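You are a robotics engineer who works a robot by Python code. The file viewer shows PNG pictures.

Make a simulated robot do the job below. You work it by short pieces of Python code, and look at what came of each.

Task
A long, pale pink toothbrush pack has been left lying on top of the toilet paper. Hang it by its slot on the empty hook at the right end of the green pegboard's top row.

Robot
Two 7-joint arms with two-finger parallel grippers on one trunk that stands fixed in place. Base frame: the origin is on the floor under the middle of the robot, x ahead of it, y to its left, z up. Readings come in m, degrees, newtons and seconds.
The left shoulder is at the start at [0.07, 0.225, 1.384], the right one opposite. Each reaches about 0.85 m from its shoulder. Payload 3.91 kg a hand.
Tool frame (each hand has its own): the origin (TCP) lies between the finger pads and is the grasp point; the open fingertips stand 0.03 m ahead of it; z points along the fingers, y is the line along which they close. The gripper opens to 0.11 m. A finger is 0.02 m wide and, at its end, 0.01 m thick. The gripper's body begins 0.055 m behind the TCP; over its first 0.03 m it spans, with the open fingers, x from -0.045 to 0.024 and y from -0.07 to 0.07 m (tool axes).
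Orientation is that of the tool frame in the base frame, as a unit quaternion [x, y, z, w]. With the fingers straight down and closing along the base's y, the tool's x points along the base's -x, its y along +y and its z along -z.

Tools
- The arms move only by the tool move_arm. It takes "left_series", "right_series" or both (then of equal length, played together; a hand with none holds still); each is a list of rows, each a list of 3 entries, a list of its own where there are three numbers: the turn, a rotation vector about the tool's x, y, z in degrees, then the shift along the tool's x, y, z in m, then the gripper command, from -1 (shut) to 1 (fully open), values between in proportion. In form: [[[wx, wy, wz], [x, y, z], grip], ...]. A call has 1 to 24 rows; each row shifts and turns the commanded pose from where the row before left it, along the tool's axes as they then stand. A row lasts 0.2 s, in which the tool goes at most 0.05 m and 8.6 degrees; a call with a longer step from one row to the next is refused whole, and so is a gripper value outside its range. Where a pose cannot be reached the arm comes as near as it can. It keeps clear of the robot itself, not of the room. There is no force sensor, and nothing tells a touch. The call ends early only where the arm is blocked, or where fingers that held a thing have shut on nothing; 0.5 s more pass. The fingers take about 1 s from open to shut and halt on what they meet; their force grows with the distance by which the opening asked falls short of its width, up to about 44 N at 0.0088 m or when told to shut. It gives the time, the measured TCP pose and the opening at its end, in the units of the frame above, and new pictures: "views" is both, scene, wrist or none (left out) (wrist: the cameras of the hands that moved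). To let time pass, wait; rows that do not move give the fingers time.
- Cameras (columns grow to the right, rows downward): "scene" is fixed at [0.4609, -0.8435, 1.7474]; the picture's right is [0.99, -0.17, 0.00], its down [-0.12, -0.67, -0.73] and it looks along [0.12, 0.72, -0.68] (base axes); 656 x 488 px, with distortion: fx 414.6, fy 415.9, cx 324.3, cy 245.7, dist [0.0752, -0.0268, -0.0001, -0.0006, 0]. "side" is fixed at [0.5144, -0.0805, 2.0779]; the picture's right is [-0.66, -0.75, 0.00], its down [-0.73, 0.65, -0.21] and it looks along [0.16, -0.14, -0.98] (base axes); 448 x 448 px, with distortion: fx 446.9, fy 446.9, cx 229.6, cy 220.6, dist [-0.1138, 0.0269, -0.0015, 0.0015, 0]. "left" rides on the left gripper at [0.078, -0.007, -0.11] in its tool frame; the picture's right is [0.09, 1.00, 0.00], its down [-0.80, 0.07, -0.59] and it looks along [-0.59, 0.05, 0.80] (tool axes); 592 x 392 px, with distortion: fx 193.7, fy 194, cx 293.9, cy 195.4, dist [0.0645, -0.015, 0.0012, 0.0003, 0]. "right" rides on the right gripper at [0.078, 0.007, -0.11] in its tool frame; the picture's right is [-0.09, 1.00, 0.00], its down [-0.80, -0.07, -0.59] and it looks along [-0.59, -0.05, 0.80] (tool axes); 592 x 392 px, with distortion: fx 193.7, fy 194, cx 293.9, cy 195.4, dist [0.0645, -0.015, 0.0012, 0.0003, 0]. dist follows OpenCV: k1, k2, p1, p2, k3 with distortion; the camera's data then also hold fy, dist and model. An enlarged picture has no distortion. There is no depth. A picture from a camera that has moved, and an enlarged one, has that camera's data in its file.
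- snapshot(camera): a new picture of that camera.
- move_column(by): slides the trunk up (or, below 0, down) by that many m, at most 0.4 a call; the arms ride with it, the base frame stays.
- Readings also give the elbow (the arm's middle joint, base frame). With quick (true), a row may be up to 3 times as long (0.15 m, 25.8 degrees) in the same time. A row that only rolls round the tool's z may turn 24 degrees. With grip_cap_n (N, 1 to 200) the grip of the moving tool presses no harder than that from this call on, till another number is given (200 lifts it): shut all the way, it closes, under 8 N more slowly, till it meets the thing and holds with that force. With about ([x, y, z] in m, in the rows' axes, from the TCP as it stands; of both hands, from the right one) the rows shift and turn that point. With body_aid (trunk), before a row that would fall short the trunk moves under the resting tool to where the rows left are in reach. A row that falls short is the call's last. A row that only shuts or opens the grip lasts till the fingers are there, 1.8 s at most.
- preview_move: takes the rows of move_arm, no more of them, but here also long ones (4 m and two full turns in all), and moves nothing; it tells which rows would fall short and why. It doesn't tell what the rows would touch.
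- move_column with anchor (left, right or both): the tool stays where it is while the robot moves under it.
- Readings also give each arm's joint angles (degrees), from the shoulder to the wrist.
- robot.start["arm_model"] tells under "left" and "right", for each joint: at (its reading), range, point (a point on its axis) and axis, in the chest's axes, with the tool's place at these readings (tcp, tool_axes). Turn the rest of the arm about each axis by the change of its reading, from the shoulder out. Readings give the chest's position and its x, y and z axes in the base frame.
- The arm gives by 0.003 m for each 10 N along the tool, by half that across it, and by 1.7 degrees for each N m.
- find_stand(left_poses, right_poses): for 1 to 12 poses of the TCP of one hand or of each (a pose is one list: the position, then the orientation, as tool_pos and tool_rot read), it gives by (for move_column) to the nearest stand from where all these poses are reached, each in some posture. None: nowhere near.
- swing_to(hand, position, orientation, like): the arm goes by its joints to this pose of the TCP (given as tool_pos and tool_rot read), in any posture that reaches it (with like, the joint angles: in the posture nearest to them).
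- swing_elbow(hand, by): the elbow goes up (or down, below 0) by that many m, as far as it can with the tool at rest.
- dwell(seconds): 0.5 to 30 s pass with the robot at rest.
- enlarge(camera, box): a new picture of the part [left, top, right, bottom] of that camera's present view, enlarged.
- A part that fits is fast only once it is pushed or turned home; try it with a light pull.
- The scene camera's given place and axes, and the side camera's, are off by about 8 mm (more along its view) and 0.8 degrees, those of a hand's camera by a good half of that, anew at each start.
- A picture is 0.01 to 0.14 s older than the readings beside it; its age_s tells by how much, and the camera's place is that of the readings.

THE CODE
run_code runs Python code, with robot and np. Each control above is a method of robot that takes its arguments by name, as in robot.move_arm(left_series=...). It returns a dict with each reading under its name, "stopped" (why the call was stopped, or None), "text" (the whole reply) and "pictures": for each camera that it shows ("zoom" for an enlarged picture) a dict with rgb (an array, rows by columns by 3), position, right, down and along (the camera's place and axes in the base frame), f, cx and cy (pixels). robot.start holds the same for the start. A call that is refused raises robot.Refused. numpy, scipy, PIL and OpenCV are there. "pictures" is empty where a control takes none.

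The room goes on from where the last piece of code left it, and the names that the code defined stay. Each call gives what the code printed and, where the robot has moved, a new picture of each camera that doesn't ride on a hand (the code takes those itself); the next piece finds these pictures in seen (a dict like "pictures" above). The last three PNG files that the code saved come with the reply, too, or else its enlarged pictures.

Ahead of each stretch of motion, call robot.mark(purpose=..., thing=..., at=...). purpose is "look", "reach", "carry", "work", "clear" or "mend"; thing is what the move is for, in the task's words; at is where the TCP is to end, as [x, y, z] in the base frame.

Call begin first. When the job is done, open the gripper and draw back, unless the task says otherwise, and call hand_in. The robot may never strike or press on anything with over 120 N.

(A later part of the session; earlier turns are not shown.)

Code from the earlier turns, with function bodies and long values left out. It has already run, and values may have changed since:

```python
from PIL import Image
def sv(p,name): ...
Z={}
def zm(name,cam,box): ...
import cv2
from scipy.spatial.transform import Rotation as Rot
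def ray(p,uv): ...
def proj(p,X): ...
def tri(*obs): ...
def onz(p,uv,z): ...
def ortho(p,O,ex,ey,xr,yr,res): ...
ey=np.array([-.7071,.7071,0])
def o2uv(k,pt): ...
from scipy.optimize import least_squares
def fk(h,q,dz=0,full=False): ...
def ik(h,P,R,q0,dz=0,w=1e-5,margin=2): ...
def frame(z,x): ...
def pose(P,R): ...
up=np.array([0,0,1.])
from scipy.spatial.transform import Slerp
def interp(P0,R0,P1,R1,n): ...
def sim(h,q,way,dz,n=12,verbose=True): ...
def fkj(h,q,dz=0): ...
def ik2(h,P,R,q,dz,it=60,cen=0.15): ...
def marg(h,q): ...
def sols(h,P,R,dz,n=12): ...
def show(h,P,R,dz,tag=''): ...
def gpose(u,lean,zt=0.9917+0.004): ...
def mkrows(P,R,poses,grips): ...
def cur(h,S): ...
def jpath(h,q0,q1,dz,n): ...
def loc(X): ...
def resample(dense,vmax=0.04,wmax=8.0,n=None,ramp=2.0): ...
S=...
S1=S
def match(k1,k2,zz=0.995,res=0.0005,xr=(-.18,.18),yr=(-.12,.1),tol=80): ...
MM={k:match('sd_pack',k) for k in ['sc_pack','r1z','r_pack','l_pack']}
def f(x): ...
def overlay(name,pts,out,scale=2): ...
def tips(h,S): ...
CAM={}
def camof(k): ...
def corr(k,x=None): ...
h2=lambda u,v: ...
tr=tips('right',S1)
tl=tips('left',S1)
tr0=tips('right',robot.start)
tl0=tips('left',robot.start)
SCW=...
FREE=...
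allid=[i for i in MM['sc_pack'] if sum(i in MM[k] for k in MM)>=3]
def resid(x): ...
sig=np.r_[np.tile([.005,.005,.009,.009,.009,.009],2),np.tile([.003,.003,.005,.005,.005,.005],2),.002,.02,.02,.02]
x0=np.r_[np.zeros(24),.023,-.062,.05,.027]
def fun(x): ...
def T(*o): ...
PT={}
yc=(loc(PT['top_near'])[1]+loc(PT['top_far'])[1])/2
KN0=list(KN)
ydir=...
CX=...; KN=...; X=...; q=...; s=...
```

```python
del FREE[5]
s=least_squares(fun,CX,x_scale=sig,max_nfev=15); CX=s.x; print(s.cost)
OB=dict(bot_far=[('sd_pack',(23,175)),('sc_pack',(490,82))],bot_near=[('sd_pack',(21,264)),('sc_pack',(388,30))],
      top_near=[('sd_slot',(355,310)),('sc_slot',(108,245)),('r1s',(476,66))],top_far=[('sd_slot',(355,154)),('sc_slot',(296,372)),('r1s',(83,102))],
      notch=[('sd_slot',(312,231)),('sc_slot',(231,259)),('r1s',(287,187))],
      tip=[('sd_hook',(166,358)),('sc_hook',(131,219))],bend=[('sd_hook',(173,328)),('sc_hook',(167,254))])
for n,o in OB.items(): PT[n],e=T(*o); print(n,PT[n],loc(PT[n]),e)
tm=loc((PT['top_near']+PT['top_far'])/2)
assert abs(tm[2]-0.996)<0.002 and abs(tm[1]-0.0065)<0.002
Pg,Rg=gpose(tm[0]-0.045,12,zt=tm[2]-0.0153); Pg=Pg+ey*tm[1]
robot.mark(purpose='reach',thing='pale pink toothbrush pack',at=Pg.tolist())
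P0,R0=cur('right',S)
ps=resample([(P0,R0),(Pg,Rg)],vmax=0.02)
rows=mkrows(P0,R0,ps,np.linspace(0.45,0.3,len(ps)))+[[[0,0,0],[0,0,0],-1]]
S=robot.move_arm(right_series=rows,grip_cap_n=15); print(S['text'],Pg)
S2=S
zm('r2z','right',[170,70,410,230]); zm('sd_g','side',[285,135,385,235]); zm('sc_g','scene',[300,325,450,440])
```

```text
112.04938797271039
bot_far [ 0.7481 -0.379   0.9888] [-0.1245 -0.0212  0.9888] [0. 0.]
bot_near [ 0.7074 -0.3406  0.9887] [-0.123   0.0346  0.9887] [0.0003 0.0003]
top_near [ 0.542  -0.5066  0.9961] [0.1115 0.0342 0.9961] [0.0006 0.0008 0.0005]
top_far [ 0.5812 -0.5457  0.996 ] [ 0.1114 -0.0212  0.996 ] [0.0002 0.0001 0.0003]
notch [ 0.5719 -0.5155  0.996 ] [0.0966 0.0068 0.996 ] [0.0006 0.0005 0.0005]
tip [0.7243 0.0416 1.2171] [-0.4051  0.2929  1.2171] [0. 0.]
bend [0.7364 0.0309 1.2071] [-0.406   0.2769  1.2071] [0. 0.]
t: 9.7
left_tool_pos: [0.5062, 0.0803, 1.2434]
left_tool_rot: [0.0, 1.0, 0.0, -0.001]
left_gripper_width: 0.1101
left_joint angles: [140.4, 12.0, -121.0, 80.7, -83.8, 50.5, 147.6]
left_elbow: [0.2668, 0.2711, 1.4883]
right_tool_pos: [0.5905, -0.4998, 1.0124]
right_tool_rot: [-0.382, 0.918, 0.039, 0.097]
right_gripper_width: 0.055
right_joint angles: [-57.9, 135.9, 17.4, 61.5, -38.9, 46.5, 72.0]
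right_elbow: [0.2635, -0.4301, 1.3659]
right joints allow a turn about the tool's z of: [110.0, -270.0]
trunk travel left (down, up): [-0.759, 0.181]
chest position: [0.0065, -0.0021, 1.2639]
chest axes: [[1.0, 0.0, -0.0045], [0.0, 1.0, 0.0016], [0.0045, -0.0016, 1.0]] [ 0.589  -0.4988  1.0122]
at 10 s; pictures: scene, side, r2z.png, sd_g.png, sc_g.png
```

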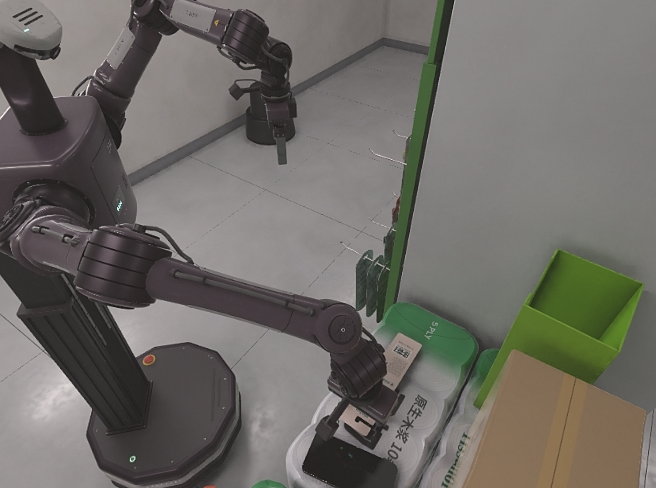

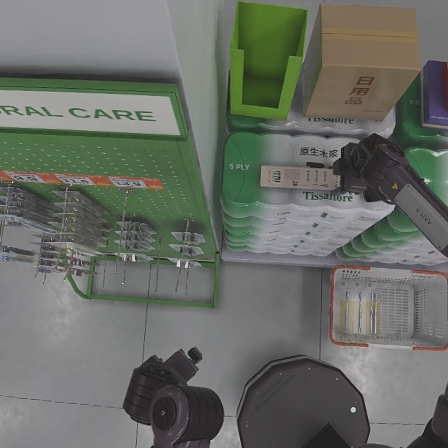

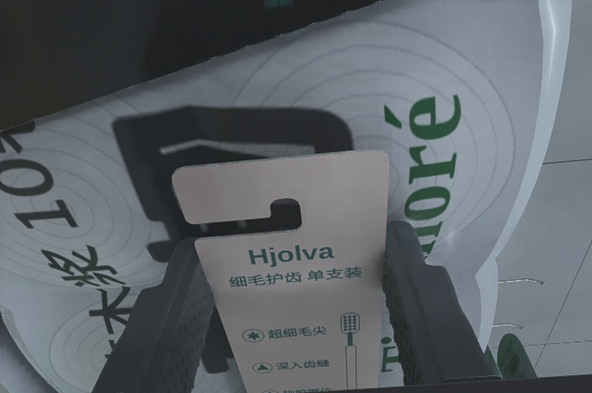

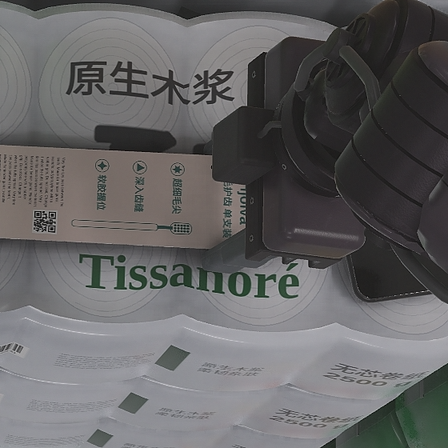

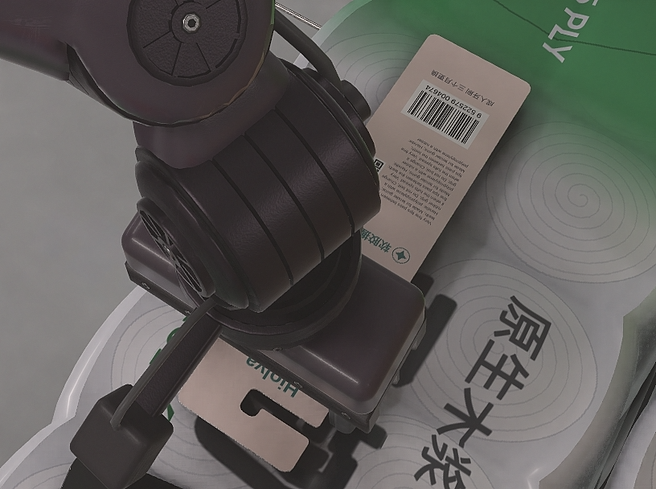

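```python
CH=np.array(S['chest position'])+[0,0,0.12]; dz=-0.12
print('row2 tip',T(*FREE[1])[0],T(*FREE[2])[0])
print('board edge',onz(corr('side0'),(203,190),1.2),onz(corr('side0'),(215,190),1.2))
a=np.radians(12-1.8); n=np.array([0,1.,0])
Rh=frame(n*np.cos(a)-up*np.sin(a),up); Ph=np.array([0.51,-0.10,1.19])
PR,RR=cur('right',S); q0=np.array(S['right_joint angles'])
qh,e=ik2('right',Ph,Rh,[-55,129,28,105,29,42,-79],dz,cen=0.3); print(qh.round(0),e)
def oripath(h,q0,q1,R0,R1):
    d0=Rot.from_matrix(R0@fkj(h,q0,dz)[1].T).as_rotvec(); d1=Rot.from_matrix(R1@fkj(h,q1,dz)[1].T).as_rotvec()
    return lambda t: Rot.from_rotvec(d0*(1-t)+d1*t).as_matrix()@fkj(h,q0+(q1-q0)*t,dz)[1]
def bez(C,t):
    C=np.array(C)
    while len(C)>1: C=C[:-1]*(1-t)+C[1:]*t
    return C[0]
oR=oripath('right',q0,qh,RR,Rh)
def ease(t,t0=0.05,t1=0.35):
    g=lambda t: 0 if t<t0 else (t-t0)**2/(2*(t1-t0)) if t<t1 else (t1-t0)/2+t-t1
    return g(t)/g(1)
PL,RL=cur('left',S); Pl=np.array([0.51,0.0,1.142]); Rl=frame(-n,up)
ql,e=ik2('left',Pl,Rl,[83,50,-89,109,-1,31,-97],dz); oL=oripath('left',np.array(S['left_joint angles']),ql,RL,Rl)
psL=resample([(bez([PL,[0.507,0.01,1.15],Pl],t),oL(t)) for t in np.linspace(0,1,150)],wmax=8.4,ramp=1.5)
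N=len(psL)
tt=np.linspace(0,1,N+1)[1:]; tt=np.array([1-ease(1-t,0,0.15) for t in tt])
psR=[(bez([PR,PR+up*0.15,[0.57,-0.25,1.11],Ph],t),oR(ease(t))) for t in tt]
rowsR=mkrows(PR,RR,psR,-1); rowsL=mkrows(PL,RL,psL,np.clip(1-0.1*np.arange(1,N+1),0.5,1))
print(N,max(np.linalg.norm(r[0]) for r in rowsR),max(np.linalg.norm(r[1]) for r in rowsR))
for (p,r),(pl,rl) in list(zip(psR,psL))[1::2]: print(p.round(3),'bottom',loc(p+r@[-0.185,0,0.06]).round(3),'cam',(p+r@[0.12,0,-0.12]).round(2),'L',pl.round(3),(pl+rl@[0.12,0,-0.12]).round(2))
idx=list(range(N-1,-1,-2))[::-1]
print(robot.preview_move(right_series=mkrows(PR,RR,[psR[i] for i in idx],-1),left_series=mkrows(PL,RL,[psL[i] for i in idx],0.5))['text'])
```

```text
row2 tip [ 0.6492 -0.0117  0.9622] [0.7514 0.0774 0.9634]
board edge [ 0.7411 -0.1969  1.2   ] [ 0.725  -0.2152  1.2   ]
[-54. 128.  31. 101.  34.  48. -78.] 6.938893903907228e-17
37 8.255980880690005 0.016318870653622804
[ 0.59  -0.497  1.037] bottom [-0.123  0.007  1.017] cam [ 0.49 -0.6   1.13] L [0.506 0.075 1.236] [0.39 0.11 1.36]
[ 0.59  -0.49   1.057] bottom [-0.127  0.02   1.039] cam [ 0.49 -0.59  1.15] L [0.506 0.068 1.228] [0.41 0.14 1.35]
[ 0.589 -0.479  1.074] bottom [-0.134  0.045  1.061] cam [ 0.5  -0.59  1.16] L [0.506 0.062 1.219] [0.43 0.17 1.33]
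[ 0.587 -0.463  1.089] bottom [-0.138  0.084  1.082] cam [ 0.51 -0.59  1.17] L [0.507 0.056 1.211] [0.46 0.19 1.3 ]
[ 0.585 -0.445  1.1  ] bottom [-0.137  0.134  1.102] cam [ 0.53 -0.59  1.18] L [0.507 0.05  1.203] [0.49 0.2  1.28]
[ 0.582 -0.423  1.11 ] bottom [-0.125  0.19   1.12 ] cam [ 0.55 -0.58  1.18] L [0.507 0.044 1.196] [0.53 0.2  1.25]
[ 0.579 -0.398  1.118] bottom [-0.101  0.244  1.131] cam [ 0.58 -0.56  1.18] L [0.507 0.039 1.189] [0.56 0.2  1.23]
[ 0.575 -0.372  1.124] bottom [-0.073  0.289  1.133] cam [ 0.61 -0.53  1.19] L [0.507 0.033 1.182] [0.59 0.18 1.2 ]
[ 0.571 -0.343  1.13 ] bottom [-0.045  0.323  1.126] cam [ 0.63 -0.49  1.2 ] L [0.507 0.028 1.176] [0.61 0.16 1.19]
[ 0.566 -0.314  1.135] bottom [-0.021  0.346  1.11 ] cam [ 0.64 -0.44  1.21] L [0.508 0.024 1.17 ] [0.63 0.14 1.19]
[ 0.56  -0.283  1.14 ] bottom [-0.005  0.359  1.088] cam [ 0.65 -0.4   1.23] L [0.508 0.02  1.164] [0.65 0.11 1.19]
[ 0.554 -0.252  1.145] bottom [-0.001  0.365  1.062] cam [ 0.64 -0.35  1.25] L [0.508 0.016 1.16 ] [0.65 0.1  1.2 ]
[ 0.547 -0.221  1.151] bottom [-0.009  0.365  1.035] cam [ 0.63 -0.31  1.27] L [0.508 0.012 1.155] [0.65 0.09 1.22]
[ 0.539 -0.19   1.157] bottom [-0.032  0.362  1.011] cam [ 0.61 -0.27  1.29] L [0.509 0.009 1.151] [0.64 0.08 1.23]
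[ 0.53  -0.159  1.166] bottom [-0.067  0.359  0.995] cam [ 0.58 -0.24  1.31] L [0.509 0.006 1.148] [0.62 0.09 1.25]
[ 0.521 -0.131  1.176] bottom [-0.113  0.359  0.988] cam [ 0.55 -0.22  1.32] L [0.509 0.004 1.146] [0.59 0.1  1.26]
[ 0.514 -0.111  1.185] bottom [-0.15   0.361  0.992] cam [ 0.52 -0.2   1.33] L [0.51  0.002 1.144] [0.56 0.11 1.27]
[ 0.51  -0.101  1.189] bottom [-0.17   0.363  0.997] cam [ 0.51 -0.2   1.33] L [0.51  0.    1.142] [0.52 0.12 1.26]
every row is in reach
at 10 s; pictures: scene, side
```

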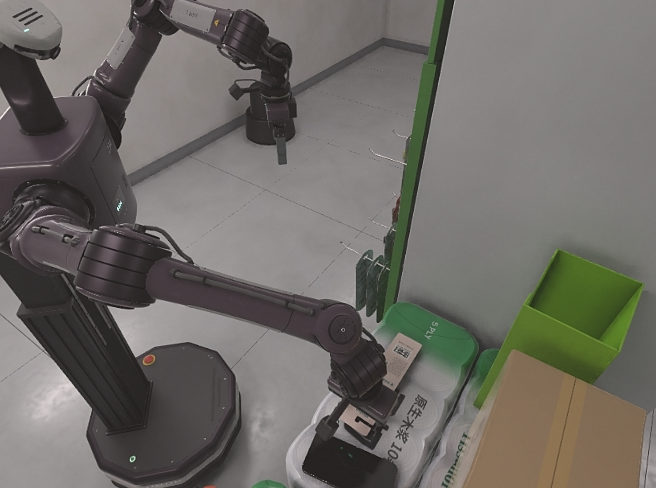

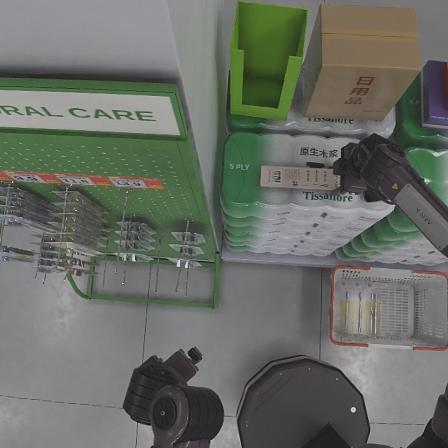

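```python
robot.mark(purpose='carry',thing='pale pink toothbrush pack',at=Ph.tolist())
S=robot.move_arm(right_series=rowsR[:13],left_series=rowsL[:13]); print(S['text']); print(psR[12][0],psL[12][0])
zm('r3z','right',[170,70,410,230]); None
```

```text
t: 12.8
left_tool_pos: [0.5053, 0.0428, 1.1916]
left_tool_rot: [0.738, 0.624, -0.227, 0.122]
left_gripper_width: 0.0828
left_joint angles: [136.8, 25.0, -131.2, 91.5, -35.0, 60.4, 77.3]
left_elbow: [0.271, 0.3396, 1.4577]
right_tool_pos: [0.5818, -0.4097, 1.1137]
right_tool_rot: [0.714, -0.662, -0.046, -0.221]
right_gripper_width: 0.055
right_joint angles: [-35.9, 133.8, 11.0, 79.1, -29.5, 52.6, 37.9]
right_elbow: [0.2116, -0.4365, 1.4224]
left joints allow a turn about the tool's z of: [260.0, -120.0]
right joints allow a turn about the tool's z of: [160.0, -240.0]
trunk travel left (down, up): [-0.759, 0.181]
chest position: [0.0054, -0.0019, 1.2635]
chest axes: [[1.0, 0.0, -0.0043], [0.0, 1.0, 0.001], [0.0043, -0.001, 1.0]]
[ 0.5806 -0.4108  1.1141] [0.5069 0.0413 1.1921]
at 13 s; pictures: scene, side, r3z.png
```

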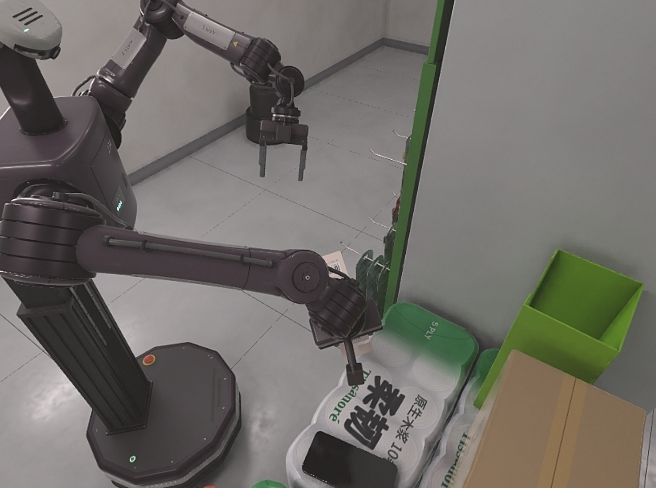

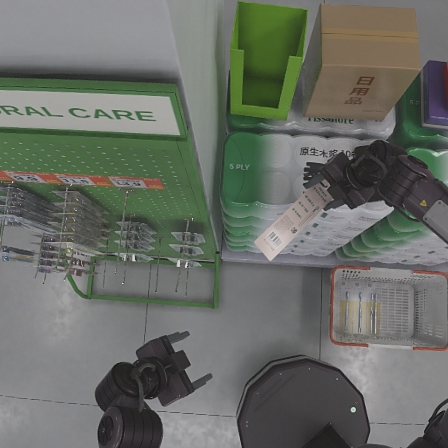

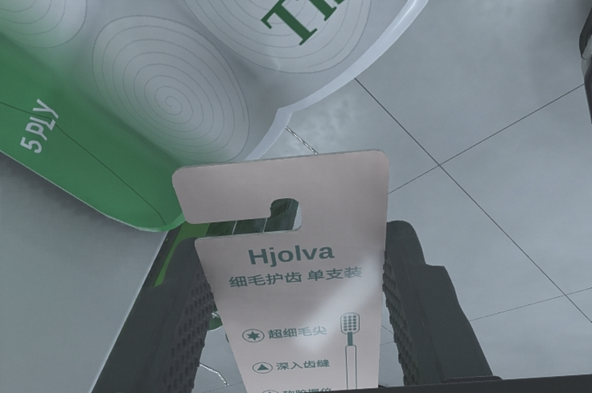

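```python
pv=robot.preview_move(right_series=rowsR[13:],left_series=rowsL[13:])['text']; print(pv)
if 'every row' in pv:
    S=robot.move_arm(right_series=rowsR[13:],left_series=rowsL[13:]); print(S['text']); S3=S
    zm('r4z','right',[170,70,410,230])
    p=robot.snapshot(camera='left')['pictures']['left']; Z['left4']=p; Image.fromarray(p['rgb']).resize((1184,784),Image.LANCZOS).save('left4.png')
    zm('sd_h','side',[170,250,290,370])
```

```text
every row is in reach
t: 18.7
left_tool_pos: [0.5072, 0.0009, 1.1437]
left_tool_rot: [-0.499, 0.501, -0.5, -0.499]
left_gripper_width: 0.0828
left_joint angles: [98.1, 47.0, -124.8, 100.4, 29.7, 38.2, -90.0]
left_elbow: [0.2856, 0.4321, 1.2863]
right_tool_pos: [0.5101, -0.0993, 1.1917]
right_tool_rot: [0.544, 0.541, 0.455, -0.452]
right_gripper_width: 0.055
right_joint angles: [-50.2, 132.2, 23.4, 101.4, 43.0, 45.7, -74.2]
right_elbow: [0.2442, -0.4421, 1.3839]
left joints allow a turn about the tool's z of: [90.0, -310.0]
right joints allow a turn about the tool's z of: [260.0, -110.0]
trunk travel left (down, up): [-0.759, 0.181]
chest position: [0.0048, -0.0002, 1.264]
chest axes: [[1.0, 0.0, -0.0043], [0.0, 1.0, 0.0003], [0.0043, -0.0003, 1.0]]
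at 19 s; pictures: scene, side, r4z.png, left4.png, sd_h.png
```

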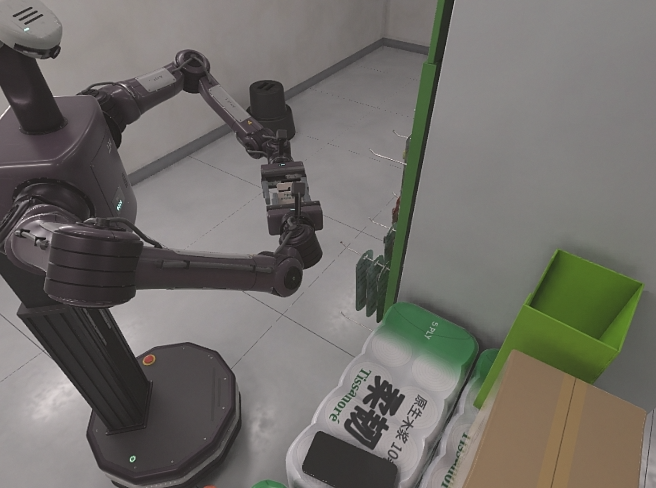

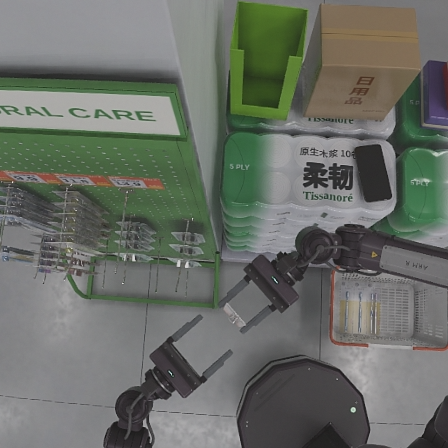

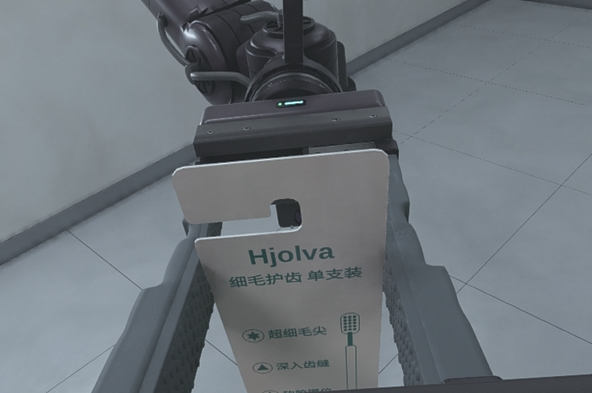

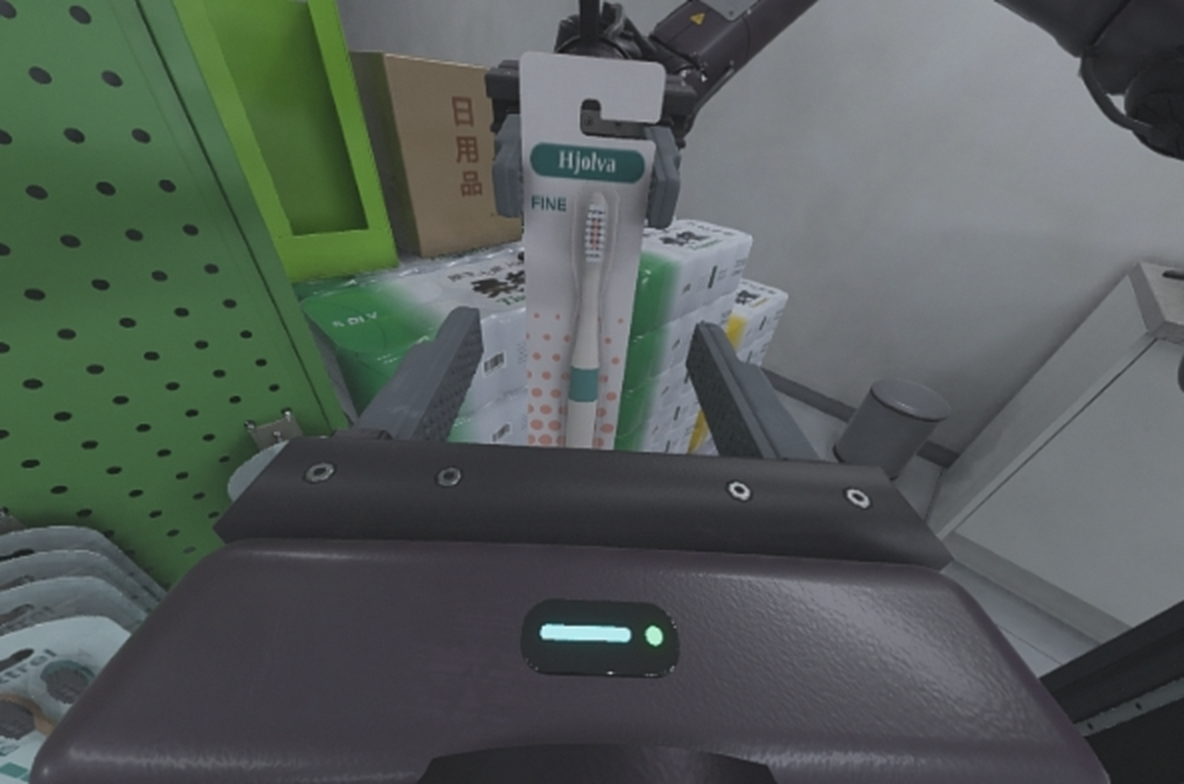

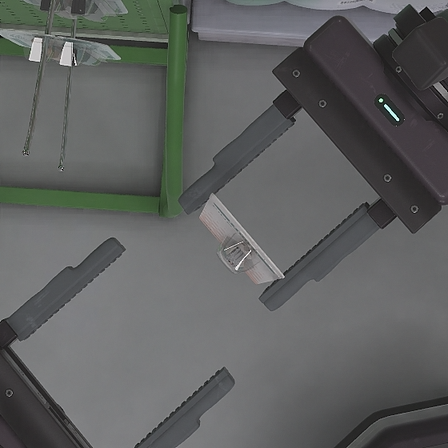

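```python
P2,R2=cur('right',S2); P3,R3=cur('right',S3)
PK={k:P3+R3@(R2.T@(PT[k]-P2)) for k in ['bot_far','bot_near','top_near','top_far','notch']}
PL,RL=cur('left',S3)
for k in PK: print(k,R2.T@(PT[k]-P2),PK[k],RL.T@(PK[k]-PL))
zm('l4z','left',[190,15,400,155])
def ov(name,pts,out,scale=2):
    Z['_t']=corr(name); overlay('_t',pts,out,scale)
pts=np.vstack([list(PK.values()),tips('right',S3)[[0,1,4,5]],tips('left',S3)[[0,4]]])
ov('l4z',pts,'a.png'); ov('sd_h',pts,'b.png'); ov('r4z',pts,'c.png')
```

```text
bot_far [-0.1875 -0.0265  0.064 ] [ 0.4839 -0.0694  0.9958] [-0.1478  0.0237  0.0704]
bot_near [-0.1862  0.0294  0.0638] [ 0.5398 -0.0697  0.9972] [-0.1466 -0.0322  0.0707]
top_near [0.0416 0.0296 0.0078] [ 0.5398 -0.0845  1.2313] [ 0.0875 -0.033   0.0852]
top_far [ 0.0417 -0.0258  0.008 ] [ 0.4844 -0.0839  1.2313] [0.0877 0.0225 0.0847]
notch [0.0271 0.0022 0.011 ] [ 0.5124 -0.0837  1.2164] [ 0.0728 -0.0055  0.0845]
at 19 s; pictures: a.png, b.png, c.png
```

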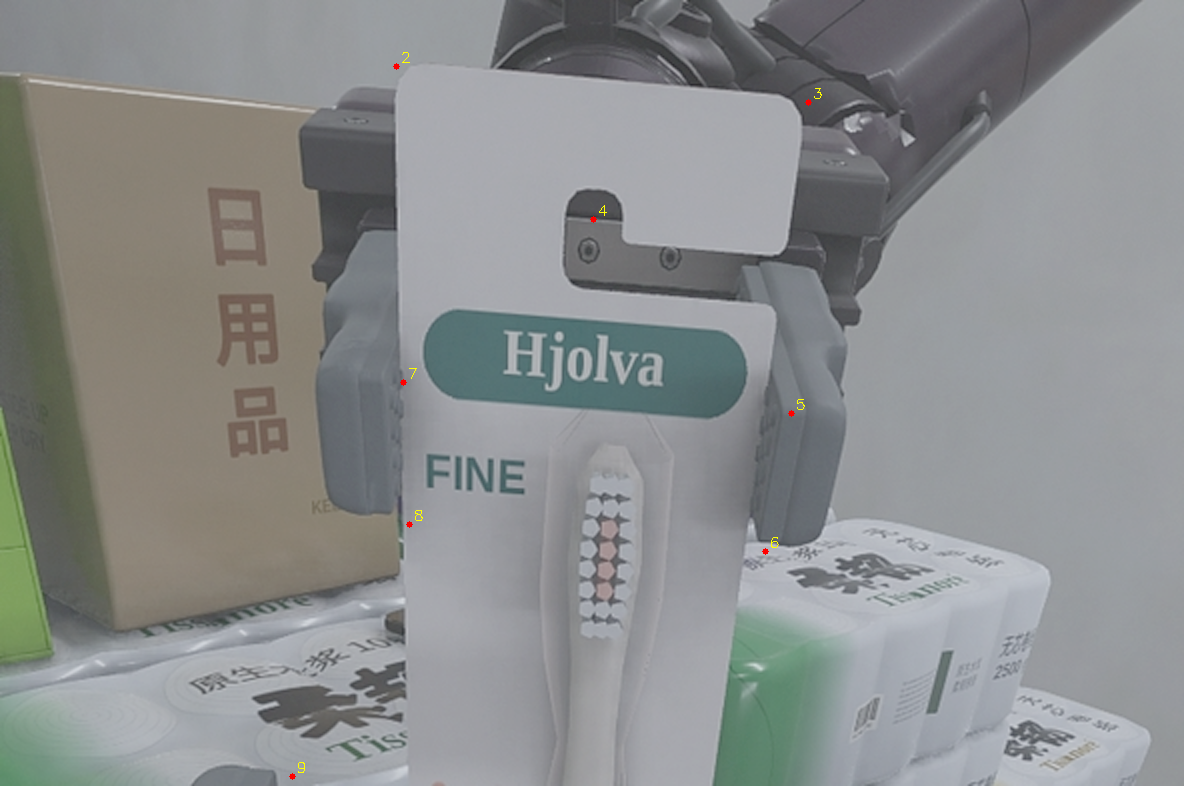

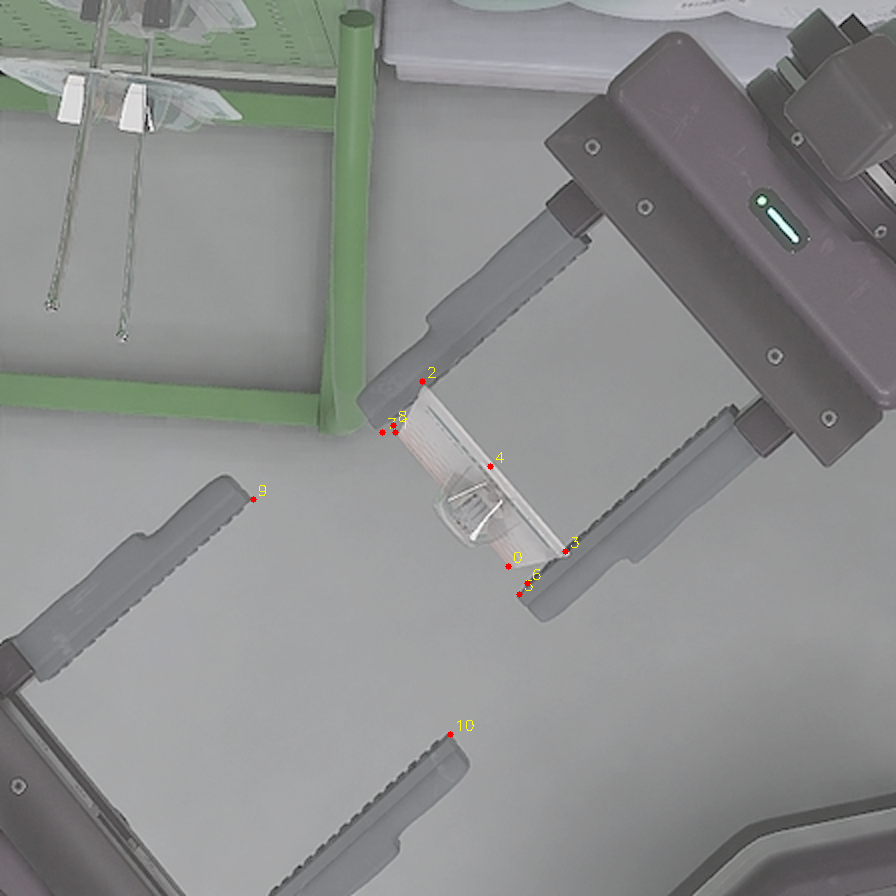

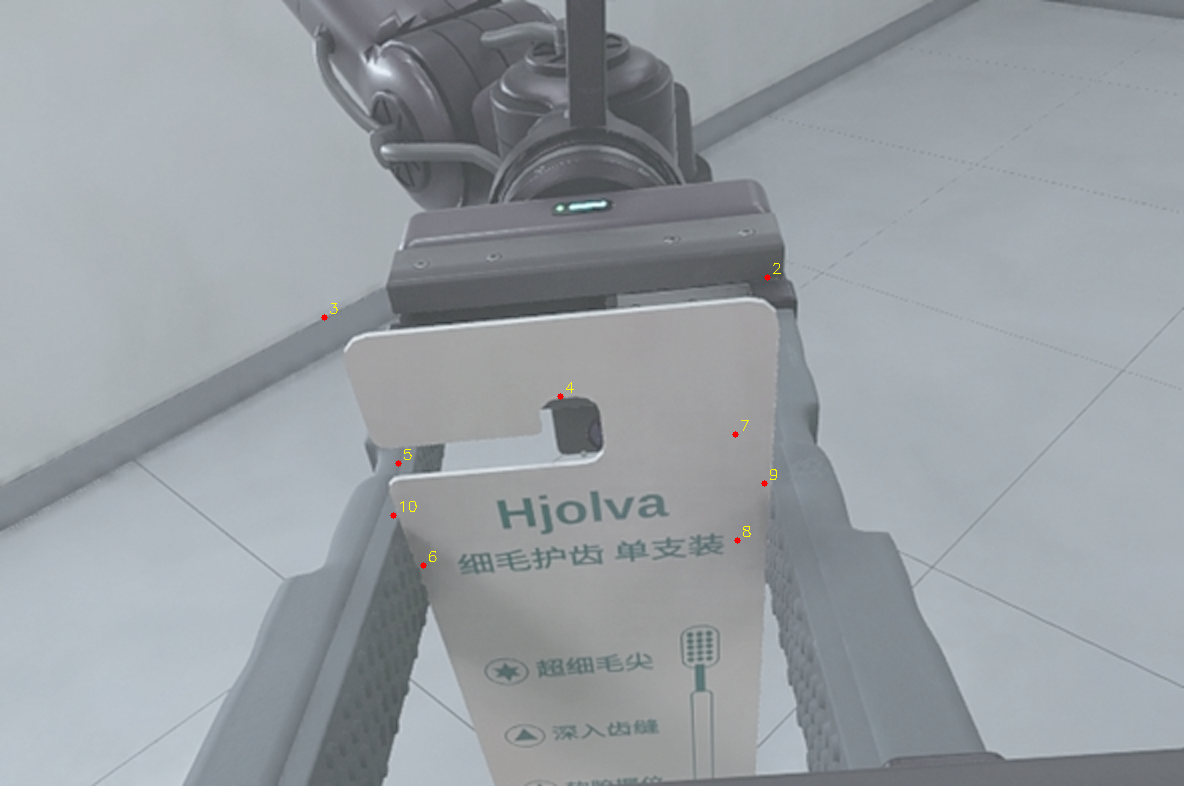

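```python
top=(PK['top_near']+PK['top_far'])/2; bot=(PK['bot_near']+PK['bot_far'])/2
xu=(top-bot)/np.linalg.norm(top-bot); yv=-R3[:,1]; xu=xu-yv*(xu@yv); xu/=np.linalg.norm(xu)
Rt=np.c_[xu,yv,np.cross(xu,yv)]; Pt=top-xu*0.088-Rt[:,2]*0.010
print(Pt,Rt)
robot.mark(purpose='reach',thing='pale pink toothbrush pack',at=Pt.tolist())
sl=Slerp([0,1],Rot.from_matrix([RL,Rt]))
ps=resample([(bez([PL,Pt-Rt[:,2]*0.04,Pt],t),sl(min(1,t/0.6)).as_matrix()) for t in np.linspace(0,1,30)],vmax=0.022)
rows=mkrows(PL,RL,ps,np.linspace(0.5,0.3,len(ps)))+[[[0,0,0],[0,0,0],-1]]
pv=robot.preview_move(left_series=rows)['text']; print(len(rows),pv)
if 'every row' in pv:
    S=robot.move_arm(left_series=rows,grip_cap_n=15); print(S['text']); S4=S
    zm('r5z','right',[170,70,410,230])
    p=robot.snapshot(camera='left')['pictures']['left']; Z['left5']=p; Image.fromarray(p['rgb']).resize((1184,784),Image.LANCZOS).save('left5.png')
    zm('sd_h2','side',[190,270,280,360])
```

```text
[ 0.5122 -0.0687  1.1441] [[-0.0009 -1.     -0.0059]
 [-0.0622  0.006  -0.998 ]
 [ 0.9981 -0.0005 -0.0622]]
6 every row is in reach
t: 21.9
left_tool_pos: [0.5118, -0.0676, 1.1417]
left_tool_rot: [-0.514, 0.517, -0.481, -0.486]
left_gripper_width: 0.0553
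left_joint angles: [98.0, 37.0, -121.5, 97.7, 24.7, 30.8, -88.9]
left_elbow: [0.3191, 0.3926, 1.2889]
right_tool_pos: [0.5117, -0.0996, 1.1897]
right_tool_rot: [0.545, 0.541, 0.455, -0.451]
right_gripper_width: 0.055
right_joint angles: [-50.3, 132.2, 23.4, 101.3, 42.9, 45.6, -74.2]
right_elbow: [0.2442, -0.4421, 1.3839]
left joints allow a turn about the tool's z of: [90.0, -320.0]
trunk travel left (down, up): [-0.759, 0.181]
chest position: [0.005, -0.0006, 1.264]
chest axes: [[1.0, 0.0, -0.0045], [0.0, 1.0, 0.0006], [0.0045, -0.0006, 1.0]]
at 22 s; pictures: scene, side, r5z.png, left5.png, sd_h2.png
```

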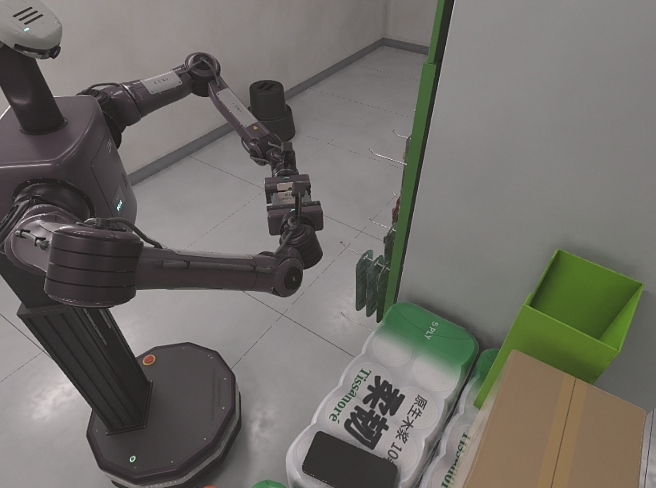

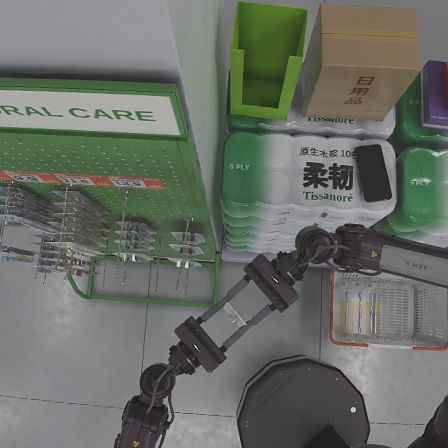

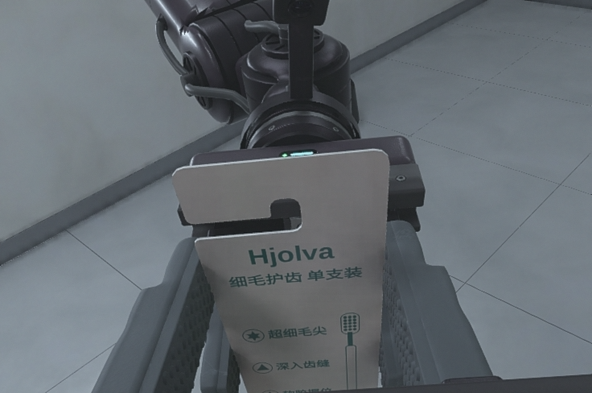

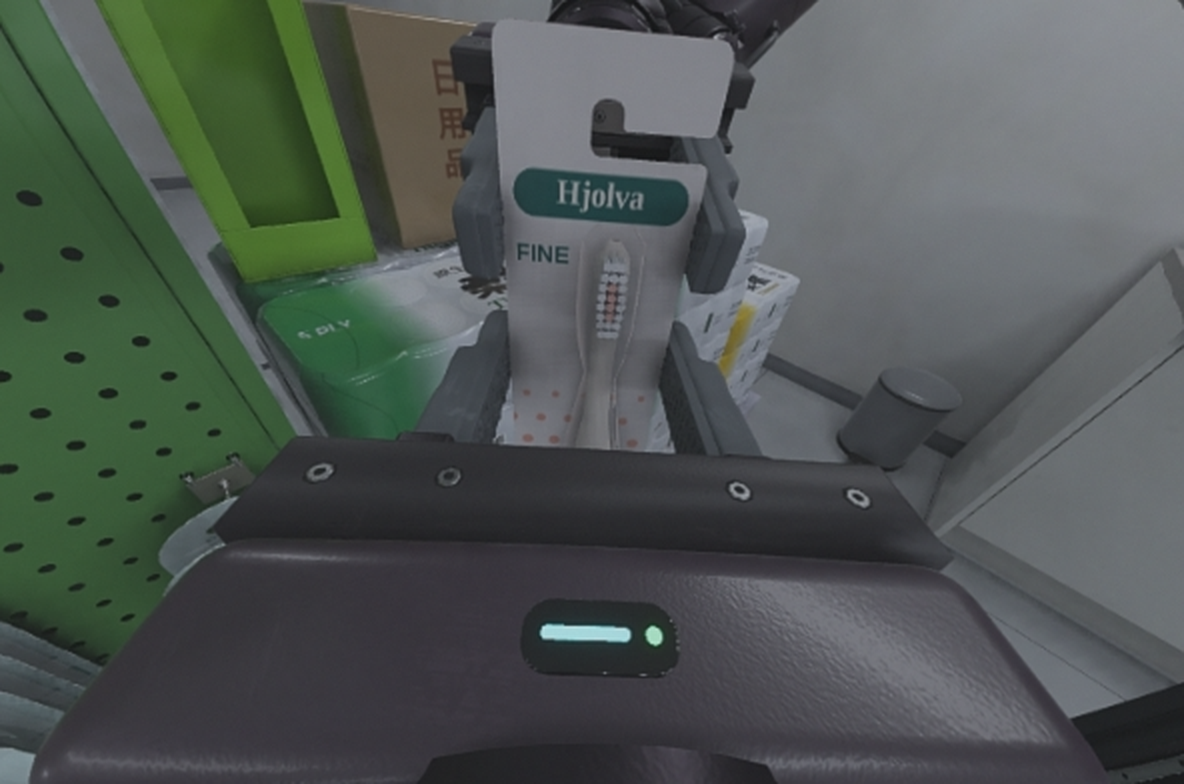

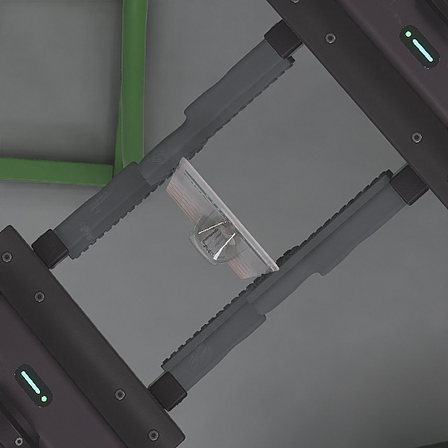

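```python
PR,RR=cur('right',S); Pb=PR-RR[:,2]*0.09
robot.mark(purpose='clear',thing='pale pink toothbrush pack',at=Pb.tolist())
ps=resample([(PR,RR),(Pb,RR)],vmax=0.035)
rows=[[[0,0,0],[0,0,0],0.45]]+mkrows(PR,RR,ps,np.linspace(0.6,1,len(ps)))
pv=robot.preview_move(right_series=rows)['text']; print(len(rows),pv)
if 'every row' in pv:
    S=robot.move_arm(right_series=rows); print(S['text']); S5=S
    zm('l6s','left',[230,0,385,103])
    p=robot.snapshot(camera='right')['pictures']['right']; Z['right6']=p; Image.fromarray(p['rgb']).resize((1184,784),Image.LANCZOS).save('right6.png')
    zm('sc_6','scene',[235,165,335,240])
```

```text
5 every row is in reach
t: 23.8
left_tool_pos: [0.5131, -0.0689, 1.1423]
left_tool_rot: [-0.515, 0.516, -0.481, -0.486]
left_gripper_width: 0.0553
left_joint angles: [98.0, 37.0, -121.4, 97.6, 24.7, 30.9, -88.8]
left_elbow: [0.3191, 0.3926, 1.2889]
right_tool_pos: [0.5116, -0.188, 1.2061]
right_tool_rot: [0.543, 0.541, 0.453, -0.455]
right_gripper_width: 0.1098
right_joint angles: [-46.0, 122.2, 19.9, 96.0, 44.9, 59.9, -70.3]
right_elbow: [0.2021, -0.4761, 1.3646]
right joints allow a turn about the tool's z of: [270.0, -120.0]
trunk travel left (down, up): [-0.759, 0.181]
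chest position: [0.0057, -0.0008, 1.2648]
chest axes: [[1.0, 0.0001, -0.0045], [-0.0001, 1.0, 0.0009], [0.0045, -0.0009, 1.0]]
at 24 s; pictures: scene, side, l6s.png, right6.png, sc_6.png
```

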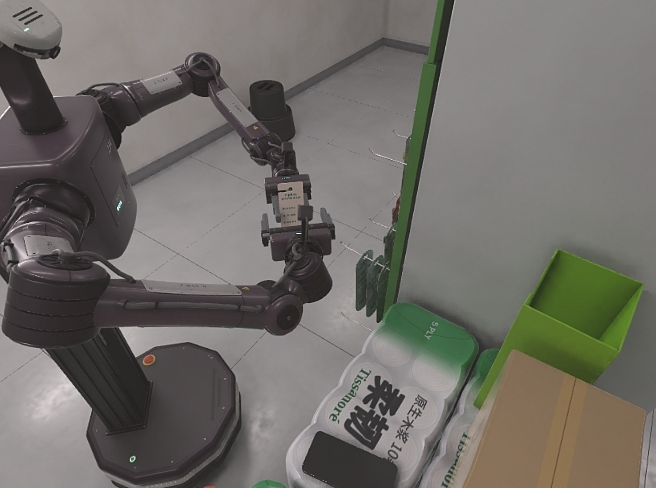

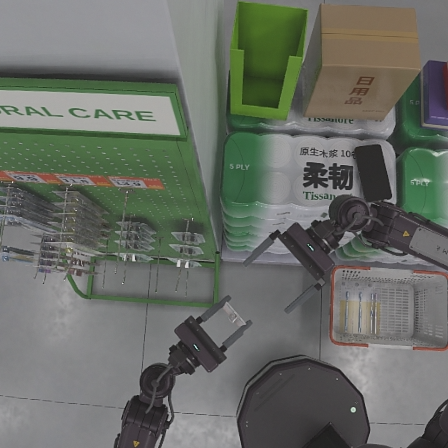

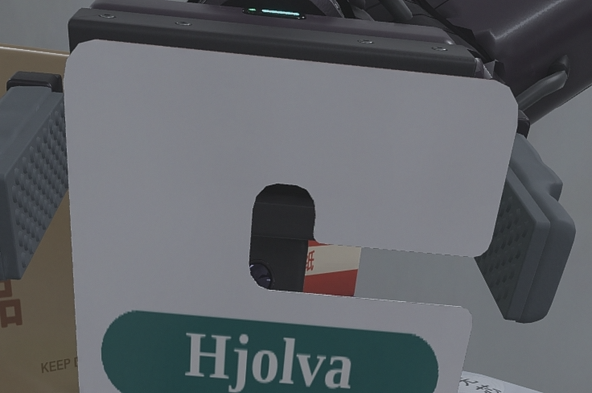

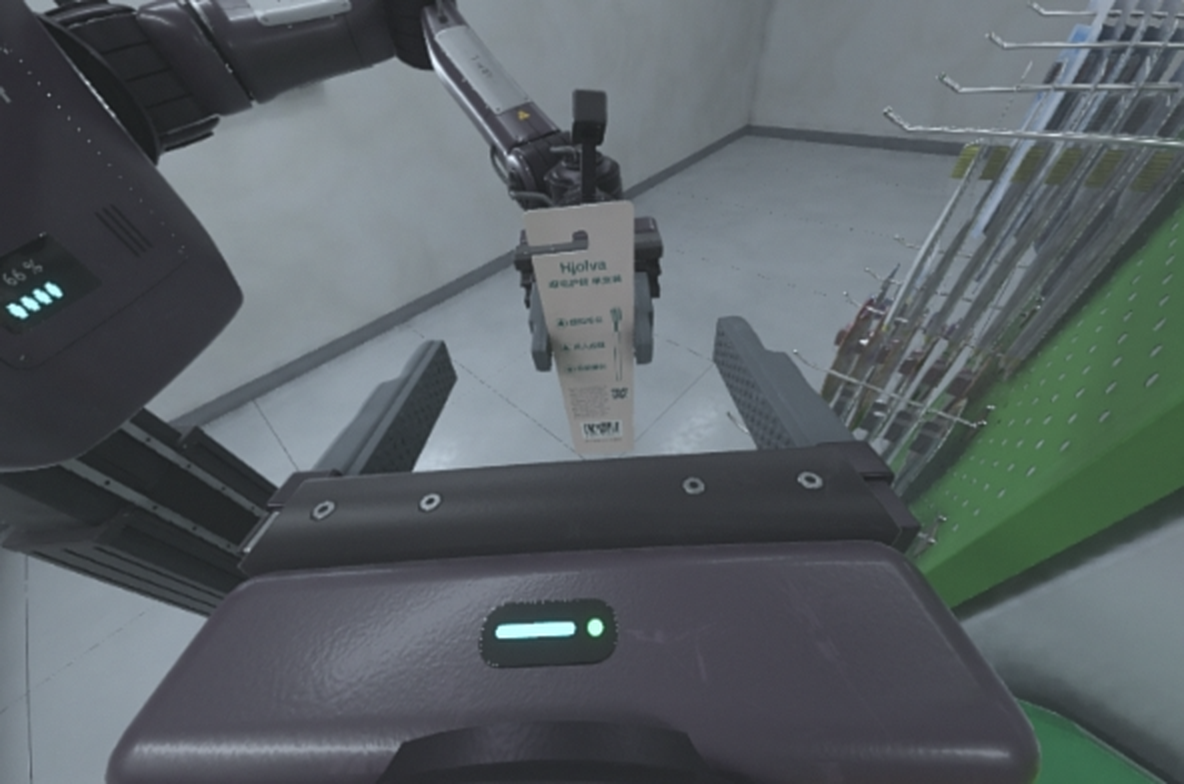

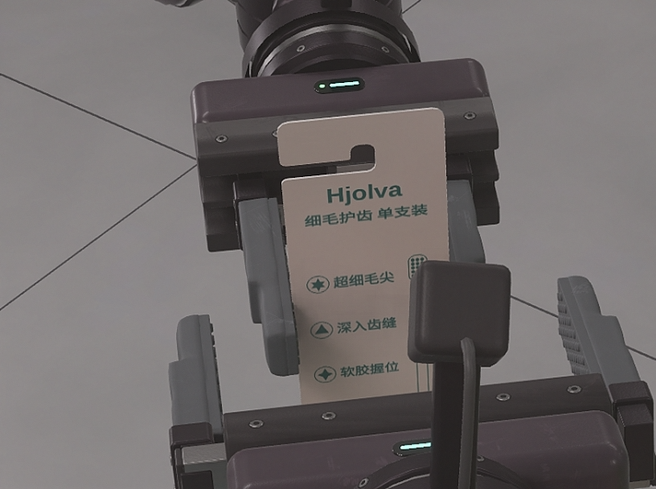

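```python
PL,RL=cur('left',S5)
def on_tool_plane(k,uv,P,R,z):
    o,v=ray(corr(k),uv); o=R.T@(o-P); v=R.T@v; return o+v*(z-o[2])/v[2]
for z in [0.008,0.010]:
  for nme,uv in dict(tl=(63,38),tr=(521,86),ntop=(284,184),nl=(252,215),nr=(315,220),chan_top=(318,241),chan_bot=(312,293),bot=(278,290)).items():
    print(z,nme,on_tool_plane('l6s',uv,PL,RL,z))
X,e=T(('l6s',(283,215)),('sc_6',(363,155)),('right6',h2(581,238))); print(RL.T@(X-PL),e)
X,e=T(('l6s',(63,38)),('sc_6',(443,106)),('right6',h2(634,199))); print(RL.T@(X-PL),e)
X,e=T(('l6s',(521,86)),('sc_6',(277,123)),('right6',h2(523,210))); print(RL.T@(X-PL),e)
zm('r6h','right',[420,10,590,122]); zm('r6t','right',[420,30,510,90]); zm('sd_tip','side',[88,228,158,298])
```

```text
0.008 tl [ 0.0877 -0.0265  0.008 ]
0.008 tr [0.0875 0.027  0.008 ]
0.008 ntop [0.0761 0.0001 0.008 ]
0.008 nl [ 0.0726 -0.0036  0.008 ]
0.008 nr [0.0727 0.0045 0.008 ]
0.008 chan_top [0.0705 0.0051 0.008 ]
0.008 chan_bot [0.0646 0.0051 0.008 ]
0.008 bot [0.0646 0.0005 0.008 ]
0.01 tl [ 0.0879 -0.0269  0.01  ]
0.01 tr [0.0877 0.0276 0.01  ]
0.01 ntop [0.0761 0.0002 0.01  ]
0.01 nl [ 0.0726 -0.0036  0.01  ]
0.01 nr [0.0727 0.0046 0.01  ]
0.01 chan_top [0.0704 0.0053 0.01  ]
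0.01 chan_bot [0.0644 0.0053 0.01  ]
0.01 bot [0.0644 0.0006 0.01  ]
[0.0726 0.0002 0.0133] [0.0004 0.0011 0.0014]
[ 0.0883 -0.0275  0.0113] [0.0004 0.0011 0.0014]
[0.0875 0.0277 0.01  ] [0.0002 0.0015 0.0013]
at 24 s; pictures: r6h.png, r6t.png, sd_tip.png
```

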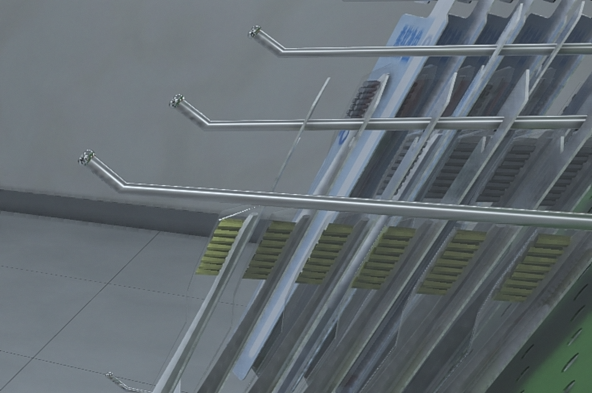

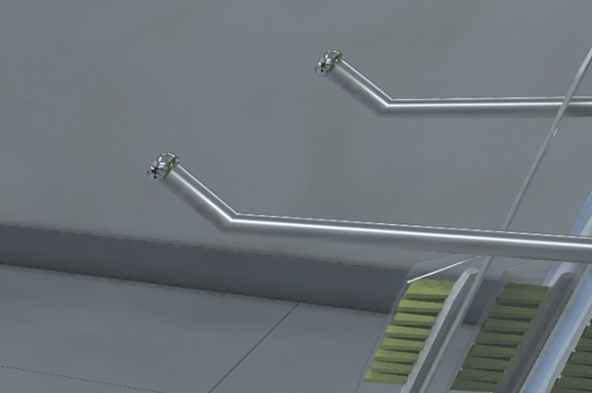

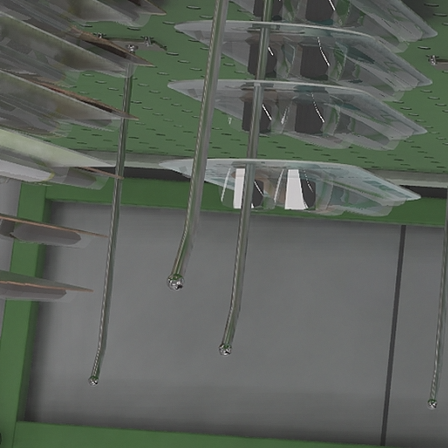

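```python
tip,e=T(('sd_tip',(175,283)),('sc_hook',(131,219)),('r6t',(163,166))); print(tip,e,T(('sd_tip',(175,283)),('sc_hook',(131,219))))
bend,e=T(('sd_tip',(187,237)),('sc_hook',(167,254)),('r6t',(230,222))); print(bend,e)
def plane(k,a,b):
    o,v=ray(corr(k),a); _,w=ray(corr(k),b); n=np.cross(v,w); return n/np.linalg.norm(n)
n1=plane('sd_hook',(173,328),(214,47)); n2=plane('sc_hook',(167,254),(370,320)); n3=plane('r6h',(123,188),(590,220))
for m in (n2,n3):
    v=np.cross(n1,m); v/=np.linalg.norm(v)*np.sign(v[0]); print(v)
dh=v; d=dh*[1,1,0]; d/=np.linalg.norm(d); lat=np.cross(d,up)
print('tip->bend',(bend-tip)@d,(bend-tip)@lat,(bend-tip)[2]); hb=onz(corr('sd_hook'),(214,47),bend[2]+dh[2]*0.15); print(hb,(hb-tip)@d)
t2,e=T(('sc_hook',(283,102)),('r6t',(328,63))); print('next tip',t2,(t2-tip)@d,(t2-tip)@lat)
SL=np.array([0.0702,0.0004,0.010]); Rk=frame(d,up)
Pk=tip-d*0.015-Rk@SL; print(Pk)
sl=Slerp([0,1],Rot.from_matrix([RL,Rk]))
ps=resample([(bez([PL,Pk-d*0.075,Pk],t),sl(min(1,t/0.75)).as_matrix()) for t in np.linspace(0,1,60)],vmax=0.028,wmax=7,ramp=2.5)
rows=mkrows(PL,RL,ps,-1)
for p,r in ps: b=p+r@[-0.147,0,0.01]; print(p,'slot d,lat',((p+r@SL-tip)@d).round(3),((p+r@SL-tip)@lat).round(3),'bottom',b)
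print(robot.preview_move(left_series=rows)['text'])
```

```text
[0.7246 0.0411 1.2175] [0.0012 0.0004 0.0015] (array([0.7241, 0.0418, 1.2169]), array([0.0003, 0.0003]))
[0.7362 0.0303 1.2081] [0.0018 0.0006 0.0019]
[ 0.6782 -0.7334  0.046 ]
[ 0.6795 -0.7325  0.0403]
tip->bend 0.01582053969312401 -0.0011411497886631504 -0.009339578590694675
[ 0.8359 -0.0768  1.2142] 0.16217922741110985
next tip [0.8091 0.1232 1.2147] -0.0026571067586347963 -0.11781036122208455
[0.7079 0.0597 1.1473]
[ 0.5183 -0.0623  1.1425] slot d,lat -0.054 0.231 bottom [ 0.5178 -0.0631  0.9951]
[ 0.5302 -0.0475  1.1429] slot d,lat -0.057 0.212 bottom [ 0.53   -0.0488  0.9956]
[ 0.5472 -0.0272  1.1434] slot d,lat -0.06 0.185 bottom [ 0.5474 -0.0293  0.9961]
[ 0.5646 -0.0075  1.144 ] slot d,lat -0.062 0.158 bottom [ 0.5654 -0.0103  0.9967]
[0.5828 0.0117 1.1446] slot d,lat -0.064 0.131 bottom [0.5842 0.0081 0.9973]
[0.6018 0.0299 1.1451] slot d,lat -0.064 0.103 bottom [0.604  0.0255 0.9979]
[0.6221 0.0468 1.1457] slot d,lat -0.063 0.076 bottom [0.6252 0.0416 0.9985]
[0.6437 0.0612 1.1463] slot d,lat -0.059 0.049 bottom [0.648  0.055  0.9991]
[0.6636 0.0699 1.1467] slot d,lat -0.052 0.027 bottom [0.6693 0.063  0.9996]
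[0.6841 0.0721 1.1471] slot d,lat -0.04 0.009 bottom [0.6909 0.0648 1.0001]
[0.7016 0.0653 1.1472] slot d,lat -0.023 0.001 bottom [0.7084 0.058  1.0002]
[0.7079 0.0597 1.1473] slot d,lat -0.015 -0.0 bottom [0.7147 0.0524 1.0003]
every row is in reach
at 24 s; pictures: scene, side
```

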